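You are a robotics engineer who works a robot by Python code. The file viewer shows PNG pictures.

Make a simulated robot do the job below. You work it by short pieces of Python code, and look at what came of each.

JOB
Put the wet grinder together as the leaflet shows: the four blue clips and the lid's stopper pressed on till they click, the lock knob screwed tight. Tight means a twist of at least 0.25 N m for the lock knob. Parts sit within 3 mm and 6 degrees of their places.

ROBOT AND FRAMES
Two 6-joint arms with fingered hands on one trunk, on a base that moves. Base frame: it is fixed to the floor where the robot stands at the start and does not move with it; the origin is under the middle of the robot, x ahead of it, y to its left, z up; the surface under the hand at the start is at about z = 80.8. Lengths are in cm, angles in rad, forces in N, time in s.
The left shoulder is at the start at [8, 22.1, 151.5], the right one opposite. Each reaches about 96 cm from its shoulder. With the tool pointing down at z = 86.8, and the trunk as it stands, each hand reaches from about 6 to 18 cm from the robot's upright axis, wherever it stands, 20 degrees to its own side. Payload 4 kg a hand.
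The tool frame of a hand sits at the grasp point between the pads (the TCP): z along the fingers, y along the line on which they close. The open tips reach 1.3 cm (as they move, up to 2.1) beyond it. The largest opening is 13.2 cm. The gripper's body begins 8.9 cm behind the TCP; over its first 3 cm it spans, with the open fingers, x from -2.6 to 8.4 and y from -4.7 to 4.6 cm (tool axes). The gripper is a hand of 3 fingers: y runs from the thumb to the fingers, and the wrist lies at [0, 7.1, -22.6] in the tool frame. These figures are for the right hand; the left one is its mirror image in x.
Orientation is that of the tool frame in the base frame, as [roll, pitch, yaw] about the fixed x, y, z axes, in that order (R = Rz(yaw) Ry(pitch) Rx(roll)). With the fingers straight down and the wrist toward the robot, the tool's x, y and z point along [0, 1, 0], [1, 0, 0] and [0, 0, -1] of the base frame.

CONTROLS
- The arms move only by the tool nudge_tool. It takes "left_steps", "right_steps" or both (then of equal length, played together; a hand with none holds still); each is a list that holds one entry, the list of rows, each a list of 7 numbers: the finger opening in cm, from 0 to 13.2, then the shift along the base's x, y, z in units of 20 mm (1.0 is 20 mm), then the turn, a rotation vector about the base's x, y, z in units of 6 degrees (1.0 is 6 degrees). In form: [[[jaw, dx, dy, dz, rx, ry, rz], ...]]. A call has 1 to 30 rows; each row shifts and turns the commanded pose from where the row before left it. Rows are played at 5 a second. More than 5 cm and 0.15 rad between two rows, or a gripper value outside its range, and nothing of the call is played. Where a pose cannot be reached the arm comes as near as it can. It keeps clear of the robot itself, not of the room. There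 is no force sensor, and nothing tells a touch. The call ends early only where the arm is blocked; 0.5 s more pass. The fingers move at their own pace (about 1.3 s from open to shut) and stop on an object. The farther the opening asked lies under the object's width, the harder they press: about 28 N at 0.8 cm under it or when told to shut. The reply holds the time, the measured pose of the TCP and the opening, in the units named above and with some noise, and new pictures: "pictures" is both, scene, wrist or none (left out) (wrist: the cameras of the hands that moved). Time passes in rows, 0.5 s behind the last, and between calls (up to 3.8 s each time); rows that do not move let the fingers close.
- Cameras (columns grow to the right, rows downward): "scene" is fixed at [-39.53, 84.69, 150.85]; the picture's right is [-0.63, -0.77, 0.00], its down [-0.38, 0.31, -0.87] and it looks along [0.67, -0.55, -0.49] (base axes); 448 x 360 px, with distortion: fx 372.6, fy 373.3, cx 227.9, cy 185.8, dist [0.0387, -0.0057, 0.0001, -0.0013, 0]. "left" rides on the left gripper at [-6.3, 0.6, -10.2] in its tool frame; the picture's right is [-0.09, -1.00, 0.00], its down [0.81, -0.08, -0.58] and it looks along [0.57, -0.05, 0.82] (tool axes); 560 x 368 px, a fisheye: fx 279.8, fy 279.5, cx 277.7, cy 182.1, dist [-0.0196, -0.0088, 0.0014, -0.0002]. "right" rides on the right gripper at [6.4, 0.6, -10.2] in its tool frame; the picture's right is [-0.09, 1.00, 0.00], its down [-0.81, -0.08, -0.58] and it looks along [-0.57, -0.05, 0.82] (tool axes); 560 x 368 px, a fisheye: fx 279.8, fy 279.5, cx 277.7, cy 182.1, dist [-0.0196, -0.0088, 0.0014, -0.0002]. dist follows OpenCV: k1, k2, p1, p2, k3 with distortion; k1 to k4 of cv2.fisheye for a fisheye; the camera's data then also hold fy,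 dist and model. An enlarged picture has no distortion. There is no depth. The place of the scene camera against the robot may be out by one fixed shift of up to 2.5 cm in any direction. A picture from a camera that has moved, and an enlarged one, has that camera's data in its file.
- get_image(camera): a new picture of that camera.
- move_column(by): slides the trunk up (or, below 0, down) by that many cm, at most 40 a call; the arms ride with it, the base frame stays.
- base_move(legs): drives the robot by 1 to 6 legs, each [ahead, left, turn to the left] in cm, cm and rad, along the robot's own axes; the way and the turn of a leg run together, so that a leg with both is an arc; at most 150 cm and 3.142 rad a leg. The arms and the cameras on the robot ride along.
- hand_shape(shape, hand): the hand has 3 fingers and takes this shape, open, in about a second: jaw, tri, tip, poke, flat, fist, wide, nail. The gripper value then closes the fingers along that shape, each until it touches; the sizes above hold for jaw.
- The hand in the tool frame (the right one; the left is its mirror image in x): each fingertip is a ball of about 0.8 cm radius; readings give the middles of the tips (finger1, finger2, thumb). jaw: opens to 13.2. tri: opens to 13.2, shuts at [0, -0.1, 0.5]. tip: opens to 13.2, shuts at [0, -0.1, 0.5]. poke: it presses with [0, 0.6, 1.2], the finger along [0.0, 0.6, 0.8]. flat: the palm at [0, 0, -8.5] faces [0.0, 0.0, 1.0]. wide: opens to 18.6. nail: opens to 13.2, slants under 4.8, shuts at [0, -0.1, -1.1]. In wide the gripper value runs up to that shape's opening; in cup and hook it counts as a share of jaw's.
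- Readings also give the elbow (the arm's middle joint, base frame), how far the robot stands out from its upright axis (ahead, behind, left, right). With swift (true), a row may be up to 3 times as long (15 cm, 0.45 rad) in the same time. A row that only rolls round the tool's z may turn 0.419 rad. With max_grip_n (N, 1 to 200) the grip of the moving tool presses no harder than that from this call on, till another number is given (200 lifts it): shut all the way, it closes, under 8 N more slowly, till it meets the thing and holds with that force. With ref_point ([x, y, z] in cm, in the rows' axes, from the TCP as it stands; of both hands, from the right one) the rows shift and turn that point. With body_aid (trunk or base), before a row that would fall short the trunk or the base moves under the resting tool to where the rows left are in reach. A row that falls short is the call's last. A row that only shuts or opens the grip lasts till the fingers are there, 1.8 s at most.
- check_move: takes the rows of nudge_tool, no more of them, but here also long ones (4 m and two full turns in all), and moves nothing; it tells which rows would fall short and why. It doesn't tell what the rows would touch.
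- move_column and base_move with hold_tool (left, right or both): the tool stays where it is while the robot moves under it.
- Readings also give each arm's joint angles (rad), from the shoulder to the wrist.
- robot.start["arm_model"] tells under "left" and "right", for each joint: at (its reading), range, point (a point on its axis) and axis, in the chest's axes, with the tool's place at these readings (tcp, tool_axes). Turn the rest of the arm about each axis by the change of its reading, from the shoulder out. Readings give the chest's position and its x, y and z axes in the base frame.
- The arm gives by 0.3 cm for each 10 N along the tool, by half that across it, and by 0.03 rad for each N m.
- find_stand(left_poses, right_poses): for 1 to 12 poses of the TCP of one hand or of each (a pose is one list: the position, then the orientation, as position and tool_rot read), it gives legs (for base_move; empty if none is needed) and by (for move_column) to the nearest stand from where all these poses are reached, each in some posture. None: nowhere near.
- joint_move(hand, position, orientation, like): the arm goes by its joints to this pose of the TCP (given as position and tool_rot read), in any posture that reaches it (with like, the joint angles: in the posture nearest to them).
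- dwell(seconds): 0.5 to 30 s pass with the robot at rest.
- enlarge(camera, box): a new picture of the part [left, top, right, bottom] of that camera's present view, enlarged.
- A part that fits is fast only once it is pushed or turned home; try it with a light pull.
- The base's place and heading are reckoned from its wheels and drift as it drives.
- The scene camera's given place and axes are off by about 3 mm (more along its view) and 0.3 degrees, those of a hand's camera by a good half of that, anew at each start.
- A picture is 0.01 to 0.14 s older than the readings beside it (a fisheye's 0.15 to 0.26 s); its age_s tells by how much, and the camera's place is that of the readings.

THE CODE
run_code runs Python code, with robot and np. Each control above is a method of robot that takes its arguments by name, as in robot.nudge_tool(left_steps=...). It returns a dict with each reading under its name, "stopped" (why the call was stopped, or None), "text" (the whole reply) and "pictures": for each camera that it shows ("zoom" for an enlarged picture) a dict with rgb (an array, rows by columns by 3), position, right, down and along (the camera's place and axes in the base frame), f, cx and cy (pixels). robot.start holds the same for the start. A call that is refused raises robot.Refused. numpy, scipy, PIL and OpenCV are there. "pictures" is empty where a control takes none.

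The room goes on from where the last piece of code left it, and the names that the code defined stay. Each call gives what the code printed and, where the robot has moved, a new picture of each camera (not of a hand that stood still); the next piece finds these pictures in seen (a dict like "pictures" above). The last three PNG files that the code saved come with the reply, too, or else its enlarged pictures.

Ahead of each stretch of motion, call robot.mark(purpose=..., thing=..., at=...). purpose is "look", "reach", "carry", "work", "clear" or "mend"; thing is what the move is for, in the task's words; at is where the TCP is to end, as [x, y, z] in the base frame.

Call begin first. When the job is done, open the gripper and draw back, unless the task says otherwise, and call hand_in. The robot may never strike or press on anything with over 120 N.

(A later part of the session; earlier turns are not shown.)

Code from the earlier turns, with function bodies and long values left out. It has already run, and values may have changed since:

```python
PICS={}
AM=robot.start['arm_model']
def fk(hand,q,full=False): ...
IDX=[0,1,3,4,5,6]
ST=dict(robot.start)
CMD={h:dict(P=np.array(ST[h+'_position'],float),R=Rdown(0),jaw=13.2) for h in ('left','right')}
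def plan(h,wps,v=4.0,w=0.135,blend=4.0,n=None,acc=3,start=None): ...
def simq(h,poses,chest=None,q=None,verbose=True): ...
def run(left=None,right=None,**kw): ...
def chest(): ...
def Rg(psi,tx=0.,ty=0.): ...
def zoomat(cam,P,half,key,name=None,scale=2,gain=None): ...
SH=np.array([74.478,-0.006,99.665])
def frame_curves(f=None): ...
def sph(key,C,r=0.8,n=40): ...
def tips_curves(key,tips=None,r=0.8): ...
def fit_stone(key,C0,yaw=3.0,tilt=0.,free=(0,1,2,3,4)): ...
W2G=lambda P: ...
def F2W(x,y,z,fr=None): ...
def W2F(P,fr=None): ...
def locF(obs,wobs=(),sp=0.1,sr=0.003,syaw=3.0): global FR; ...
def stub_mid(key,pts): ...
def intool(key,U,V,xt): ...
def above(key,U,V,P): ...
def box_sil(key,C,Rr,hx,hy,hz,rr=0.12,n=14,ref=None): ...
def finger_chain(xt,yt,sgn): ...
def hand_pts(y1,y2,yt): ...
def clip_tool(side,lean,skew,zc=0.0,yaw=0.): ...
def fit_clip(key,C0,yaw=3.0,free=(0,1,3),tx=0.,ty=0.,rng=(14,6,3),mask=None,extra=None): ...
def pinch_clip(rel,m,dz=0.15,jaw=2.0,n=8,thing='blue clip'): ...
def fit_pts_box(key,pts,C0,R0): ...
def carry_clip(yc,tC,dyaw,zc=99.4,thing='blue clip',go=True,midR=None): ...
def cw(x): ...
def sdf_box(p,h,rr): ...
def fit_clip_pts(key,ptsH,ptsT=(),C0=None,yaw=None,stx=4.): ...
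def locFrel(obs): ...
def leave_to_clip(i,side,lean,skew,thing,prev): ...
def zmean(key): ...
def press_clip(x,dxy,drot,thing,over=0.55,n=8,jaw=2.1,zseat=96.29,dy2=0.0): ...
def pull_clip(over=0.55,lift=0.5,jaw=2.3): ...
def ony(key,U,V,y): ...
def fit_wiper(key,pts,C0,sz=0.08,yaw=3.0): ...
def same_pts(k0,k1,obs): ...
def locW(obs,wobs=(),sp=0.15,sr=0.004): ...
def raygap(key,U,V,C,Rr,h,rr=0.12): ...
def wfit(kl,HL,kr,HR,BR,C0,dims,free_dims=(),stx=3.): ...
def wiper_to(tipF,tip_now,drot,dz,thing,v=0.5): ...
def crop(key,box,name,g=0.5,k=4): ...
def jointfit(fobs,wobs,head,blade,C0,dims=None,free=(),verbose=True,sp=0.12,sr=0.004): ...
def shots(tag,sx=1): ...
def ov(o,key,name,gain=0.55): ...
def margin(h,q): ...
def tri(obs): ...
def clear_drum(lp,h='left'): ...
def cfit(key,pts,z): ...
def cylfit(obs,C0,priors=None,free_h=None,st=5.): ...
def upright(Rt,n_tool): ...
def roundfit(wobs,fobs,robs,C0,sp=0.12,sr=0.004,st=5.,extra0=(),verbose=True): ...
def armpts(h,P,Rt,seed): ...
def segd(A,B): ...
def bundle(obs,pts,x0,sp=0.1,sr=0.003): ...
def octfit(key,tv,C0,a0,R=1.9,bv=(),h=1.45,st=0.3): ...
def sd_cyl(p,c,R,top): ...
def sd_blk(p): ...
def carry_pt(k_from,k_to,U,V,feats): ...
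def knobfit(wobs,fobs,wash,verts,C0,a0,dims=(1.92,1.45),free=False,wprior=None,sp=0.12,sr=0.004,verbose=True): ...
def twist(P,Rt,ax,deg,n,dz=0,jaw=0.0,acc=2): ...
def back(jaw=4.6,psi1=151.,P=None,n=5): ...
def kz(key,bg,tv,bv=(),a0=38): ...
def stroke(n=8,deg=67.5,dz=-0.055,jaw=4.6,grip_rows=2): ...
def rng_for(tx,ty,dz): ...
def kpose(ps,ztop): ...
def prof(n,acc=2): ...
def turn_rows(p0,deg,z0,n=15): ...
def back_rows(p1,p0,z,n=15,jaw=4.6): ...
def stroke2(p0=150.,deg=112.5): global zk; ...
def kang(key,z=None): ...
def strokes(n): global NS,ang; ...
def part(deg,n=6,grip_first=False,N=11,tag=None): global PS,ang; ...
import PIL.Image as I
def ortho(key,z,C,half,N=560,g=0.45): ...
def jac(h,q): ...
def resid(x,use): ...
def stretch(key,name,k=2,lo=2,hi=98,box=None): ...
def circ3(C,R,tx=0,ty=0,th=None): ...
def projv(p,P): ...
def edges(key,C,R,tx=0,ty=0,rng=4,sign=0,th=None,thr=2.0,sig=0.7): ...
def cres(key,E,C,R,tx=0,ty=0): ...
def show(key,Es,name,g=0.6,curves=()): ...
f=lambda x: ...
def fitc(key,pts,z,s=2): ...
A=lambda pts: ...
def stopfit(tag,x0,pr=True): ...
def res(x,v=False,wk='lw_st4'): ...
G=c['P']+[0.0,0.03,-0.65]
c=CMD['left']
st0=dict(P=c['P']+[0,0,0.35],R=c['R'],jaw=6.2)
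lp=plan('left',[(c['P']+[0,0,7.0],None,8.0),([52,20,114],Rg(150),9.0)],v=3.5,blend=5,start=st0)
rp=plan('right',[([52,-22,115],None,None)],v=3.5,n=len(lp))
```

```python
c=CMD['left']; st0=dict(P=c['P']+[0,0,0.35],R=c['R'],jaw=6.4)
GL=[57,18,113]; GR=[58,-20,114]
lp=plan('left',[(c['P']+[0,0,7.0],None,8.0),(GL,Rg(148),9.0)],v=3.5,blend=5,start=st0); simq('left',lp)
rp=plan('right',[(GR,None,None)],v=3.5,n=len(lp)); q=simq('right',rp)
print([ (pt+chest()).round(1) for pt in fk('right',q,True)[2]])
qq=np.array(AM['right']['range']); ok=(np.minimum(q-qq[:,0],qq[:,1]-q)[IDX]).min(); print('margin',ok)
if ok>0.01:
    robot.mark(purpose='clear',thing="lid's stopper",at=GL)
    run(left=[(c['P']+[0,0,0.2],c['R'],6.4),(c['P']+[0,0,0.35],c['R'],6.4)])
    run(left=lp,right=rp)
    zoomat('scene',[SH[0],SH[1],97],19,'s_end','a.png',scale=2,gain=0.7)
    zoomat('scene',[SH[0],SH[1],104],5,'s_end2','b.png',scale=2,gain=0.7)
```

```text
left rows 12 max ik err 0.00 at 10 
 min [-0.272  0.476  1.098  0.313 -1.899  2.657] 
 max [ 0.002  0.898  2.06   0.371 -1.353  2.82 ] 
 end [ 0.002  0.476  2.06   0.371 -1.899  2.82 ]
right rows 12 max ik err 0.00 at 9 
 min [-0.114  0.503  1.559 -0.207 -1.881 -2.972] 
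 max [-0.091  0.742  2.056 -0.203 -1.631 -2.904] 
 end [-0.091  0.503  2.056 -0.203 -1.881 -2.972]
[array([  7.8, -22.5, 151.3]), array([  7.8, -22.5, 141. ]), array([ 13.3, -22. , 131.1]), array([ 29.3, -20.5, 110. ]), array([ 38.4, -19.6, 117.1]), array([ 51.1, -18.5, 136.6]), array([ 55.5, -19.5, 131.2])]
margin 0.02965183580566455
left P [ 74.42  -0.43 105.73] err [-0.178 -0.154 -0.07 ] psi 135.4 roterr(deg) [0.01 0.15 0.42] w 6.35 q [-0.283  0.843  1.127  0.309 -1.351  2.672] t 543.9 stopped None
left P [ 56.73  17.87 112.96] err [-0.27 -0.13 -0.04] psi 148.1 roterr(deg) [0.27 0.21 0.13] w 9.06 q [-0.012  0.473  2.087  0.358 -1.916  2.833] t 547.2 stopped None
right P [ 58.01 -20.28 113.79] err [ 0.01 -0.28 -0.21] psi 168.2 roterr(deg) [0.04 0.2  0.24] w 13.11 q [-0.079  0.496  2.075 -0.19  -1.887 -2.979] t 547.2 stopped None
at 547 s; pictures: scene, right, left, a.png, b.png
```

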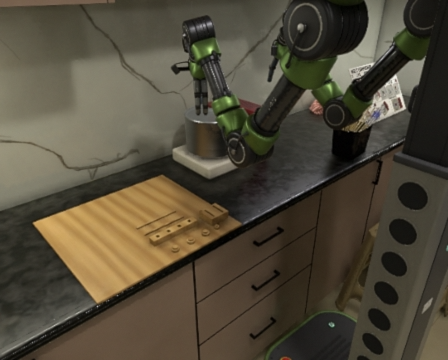

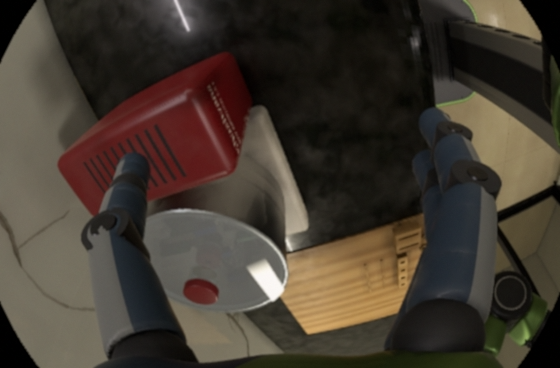

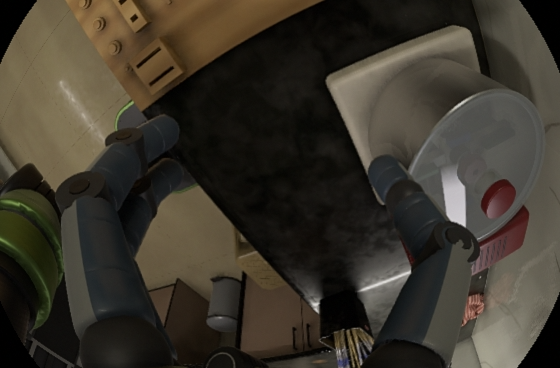

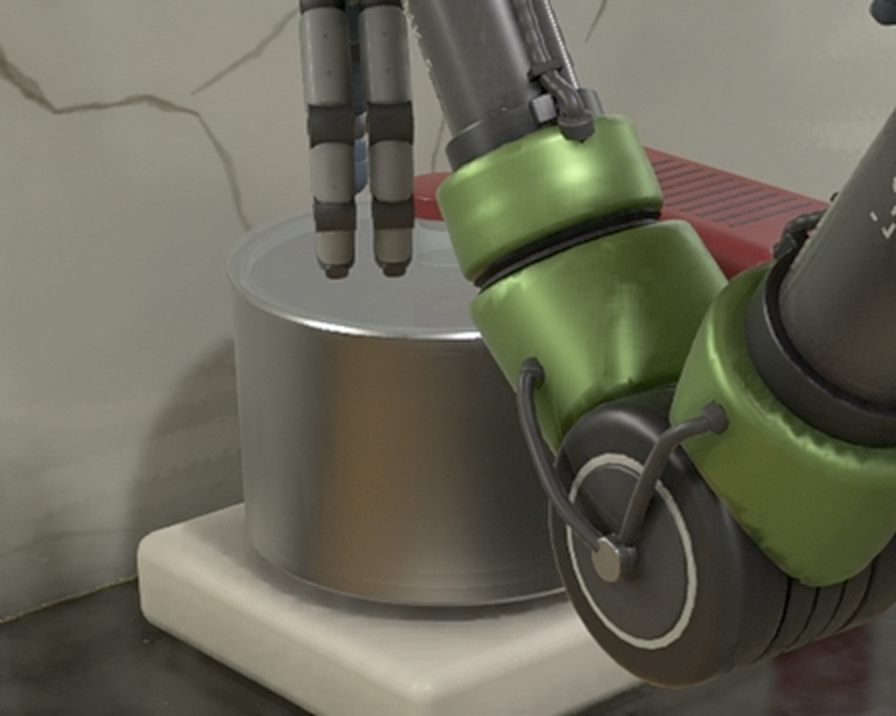

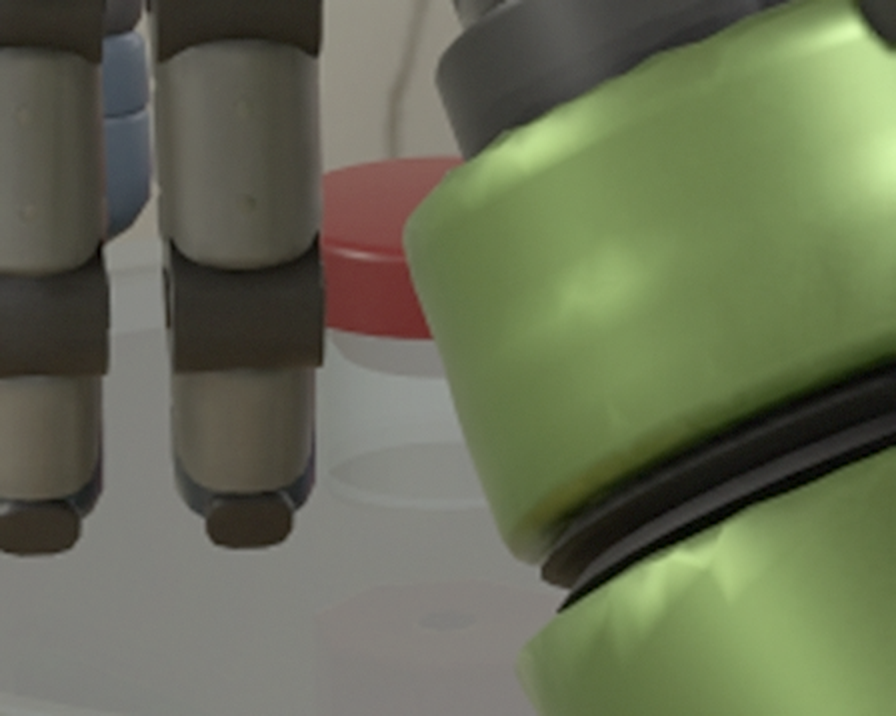

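```python
zoomat('left',[SH[0],SH[1],100],14,'l_end','a.png',scale=2,gain=0.7)
zoomat('right',[SH[0],SH[1],101],14,'r_end','b.png',scale=2,gain=0.7)
zoomat('scene',[50,42,82],32,'s_board','c.png',scale=2.5,gain=0.7)
```

```text
at 547 s; pictures: a.png, b.png, c.png
```

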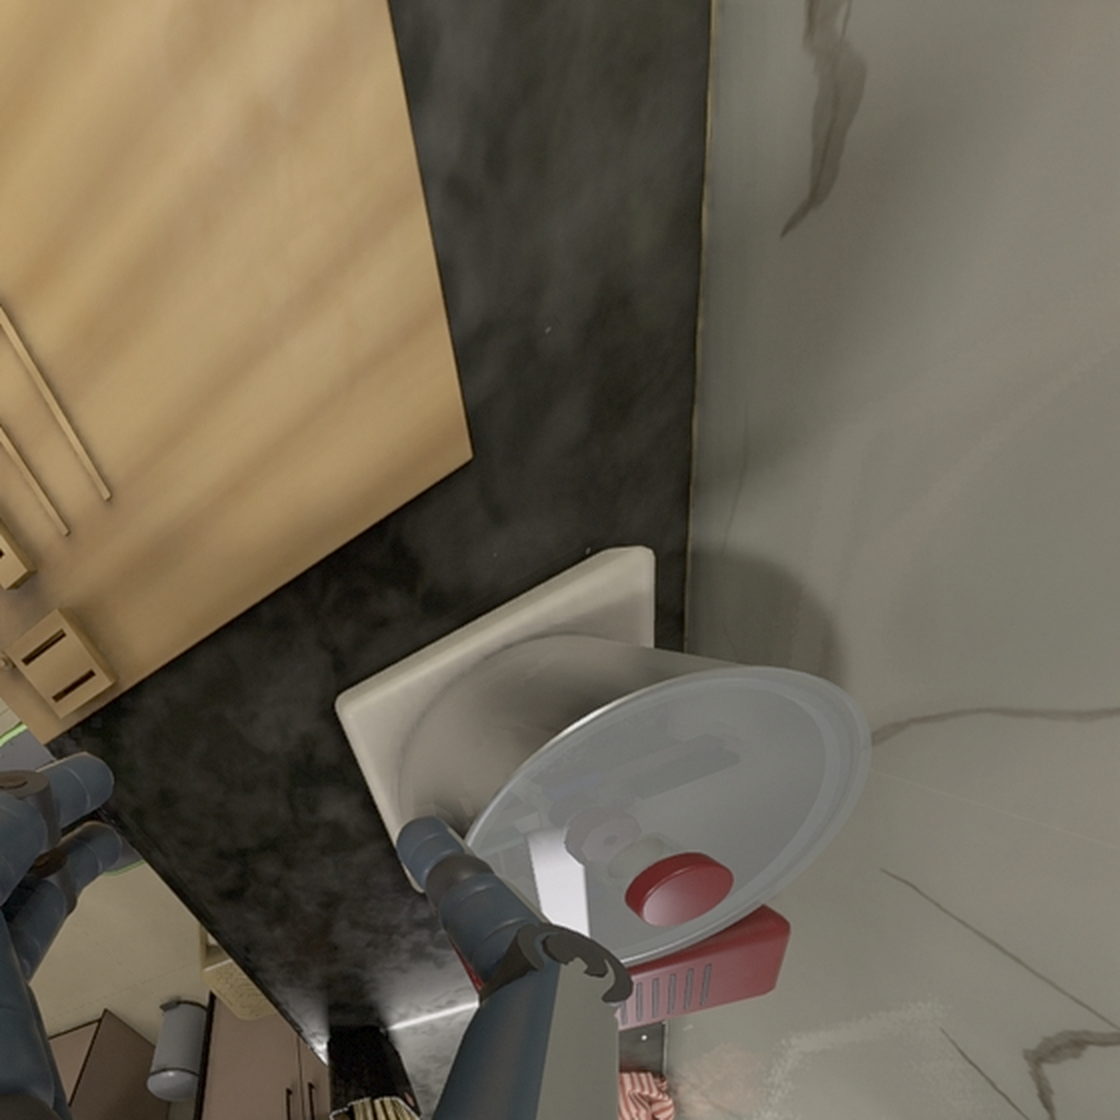

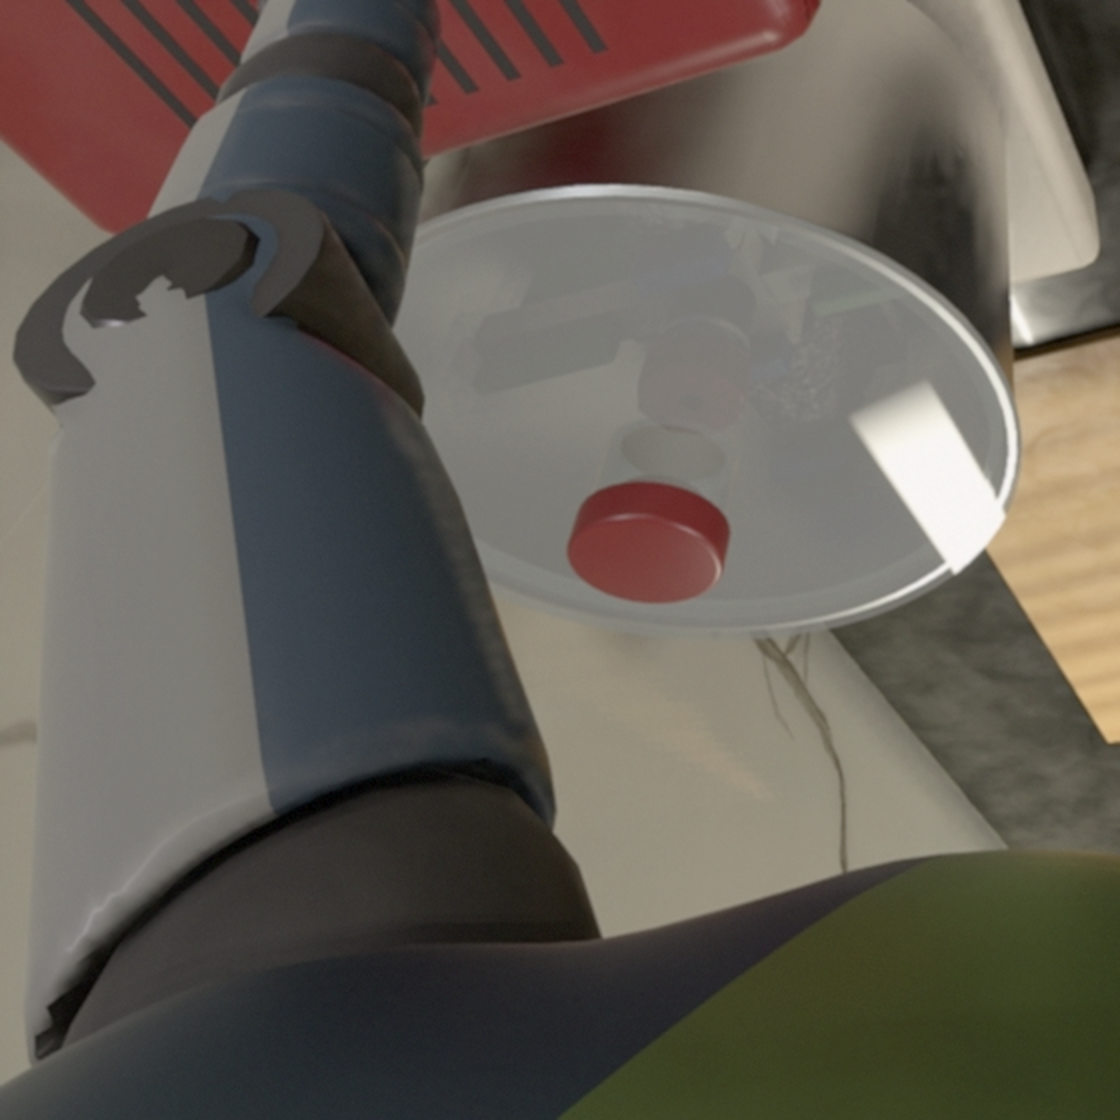

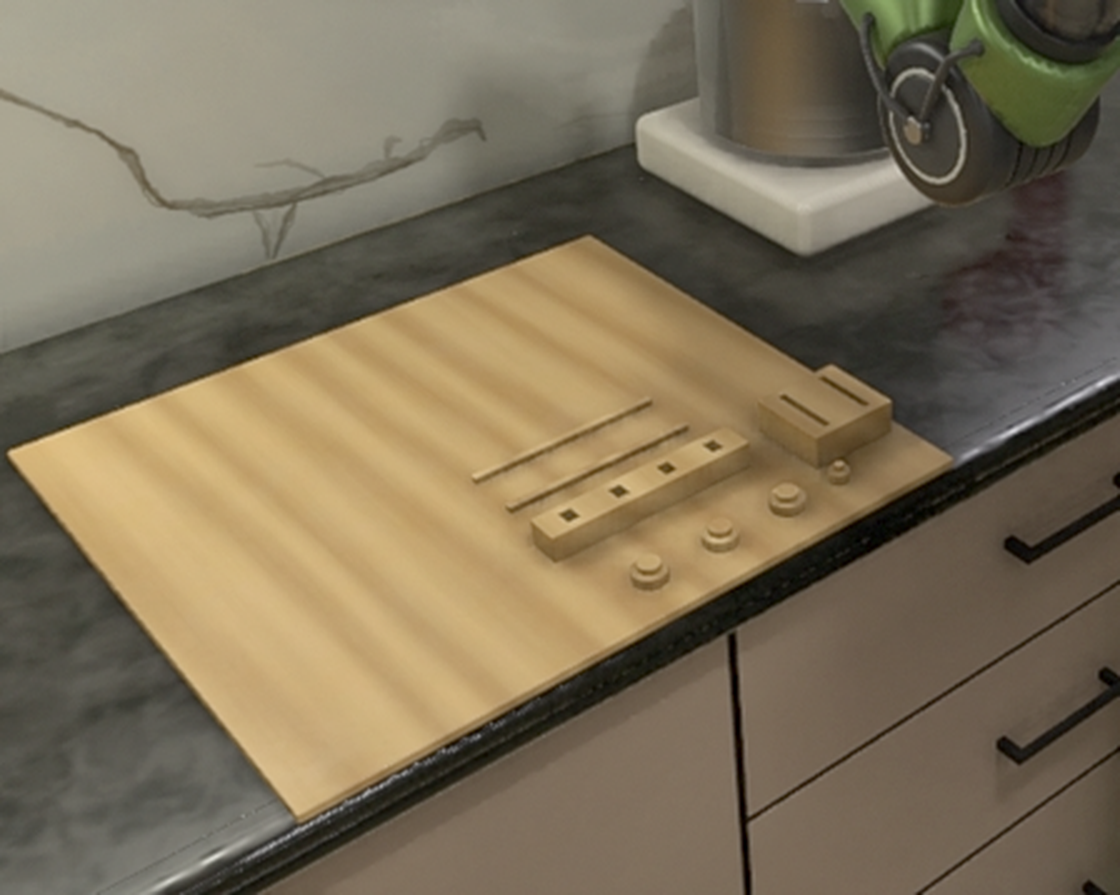

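Request:
hand_in()

```text
Handed in.
```

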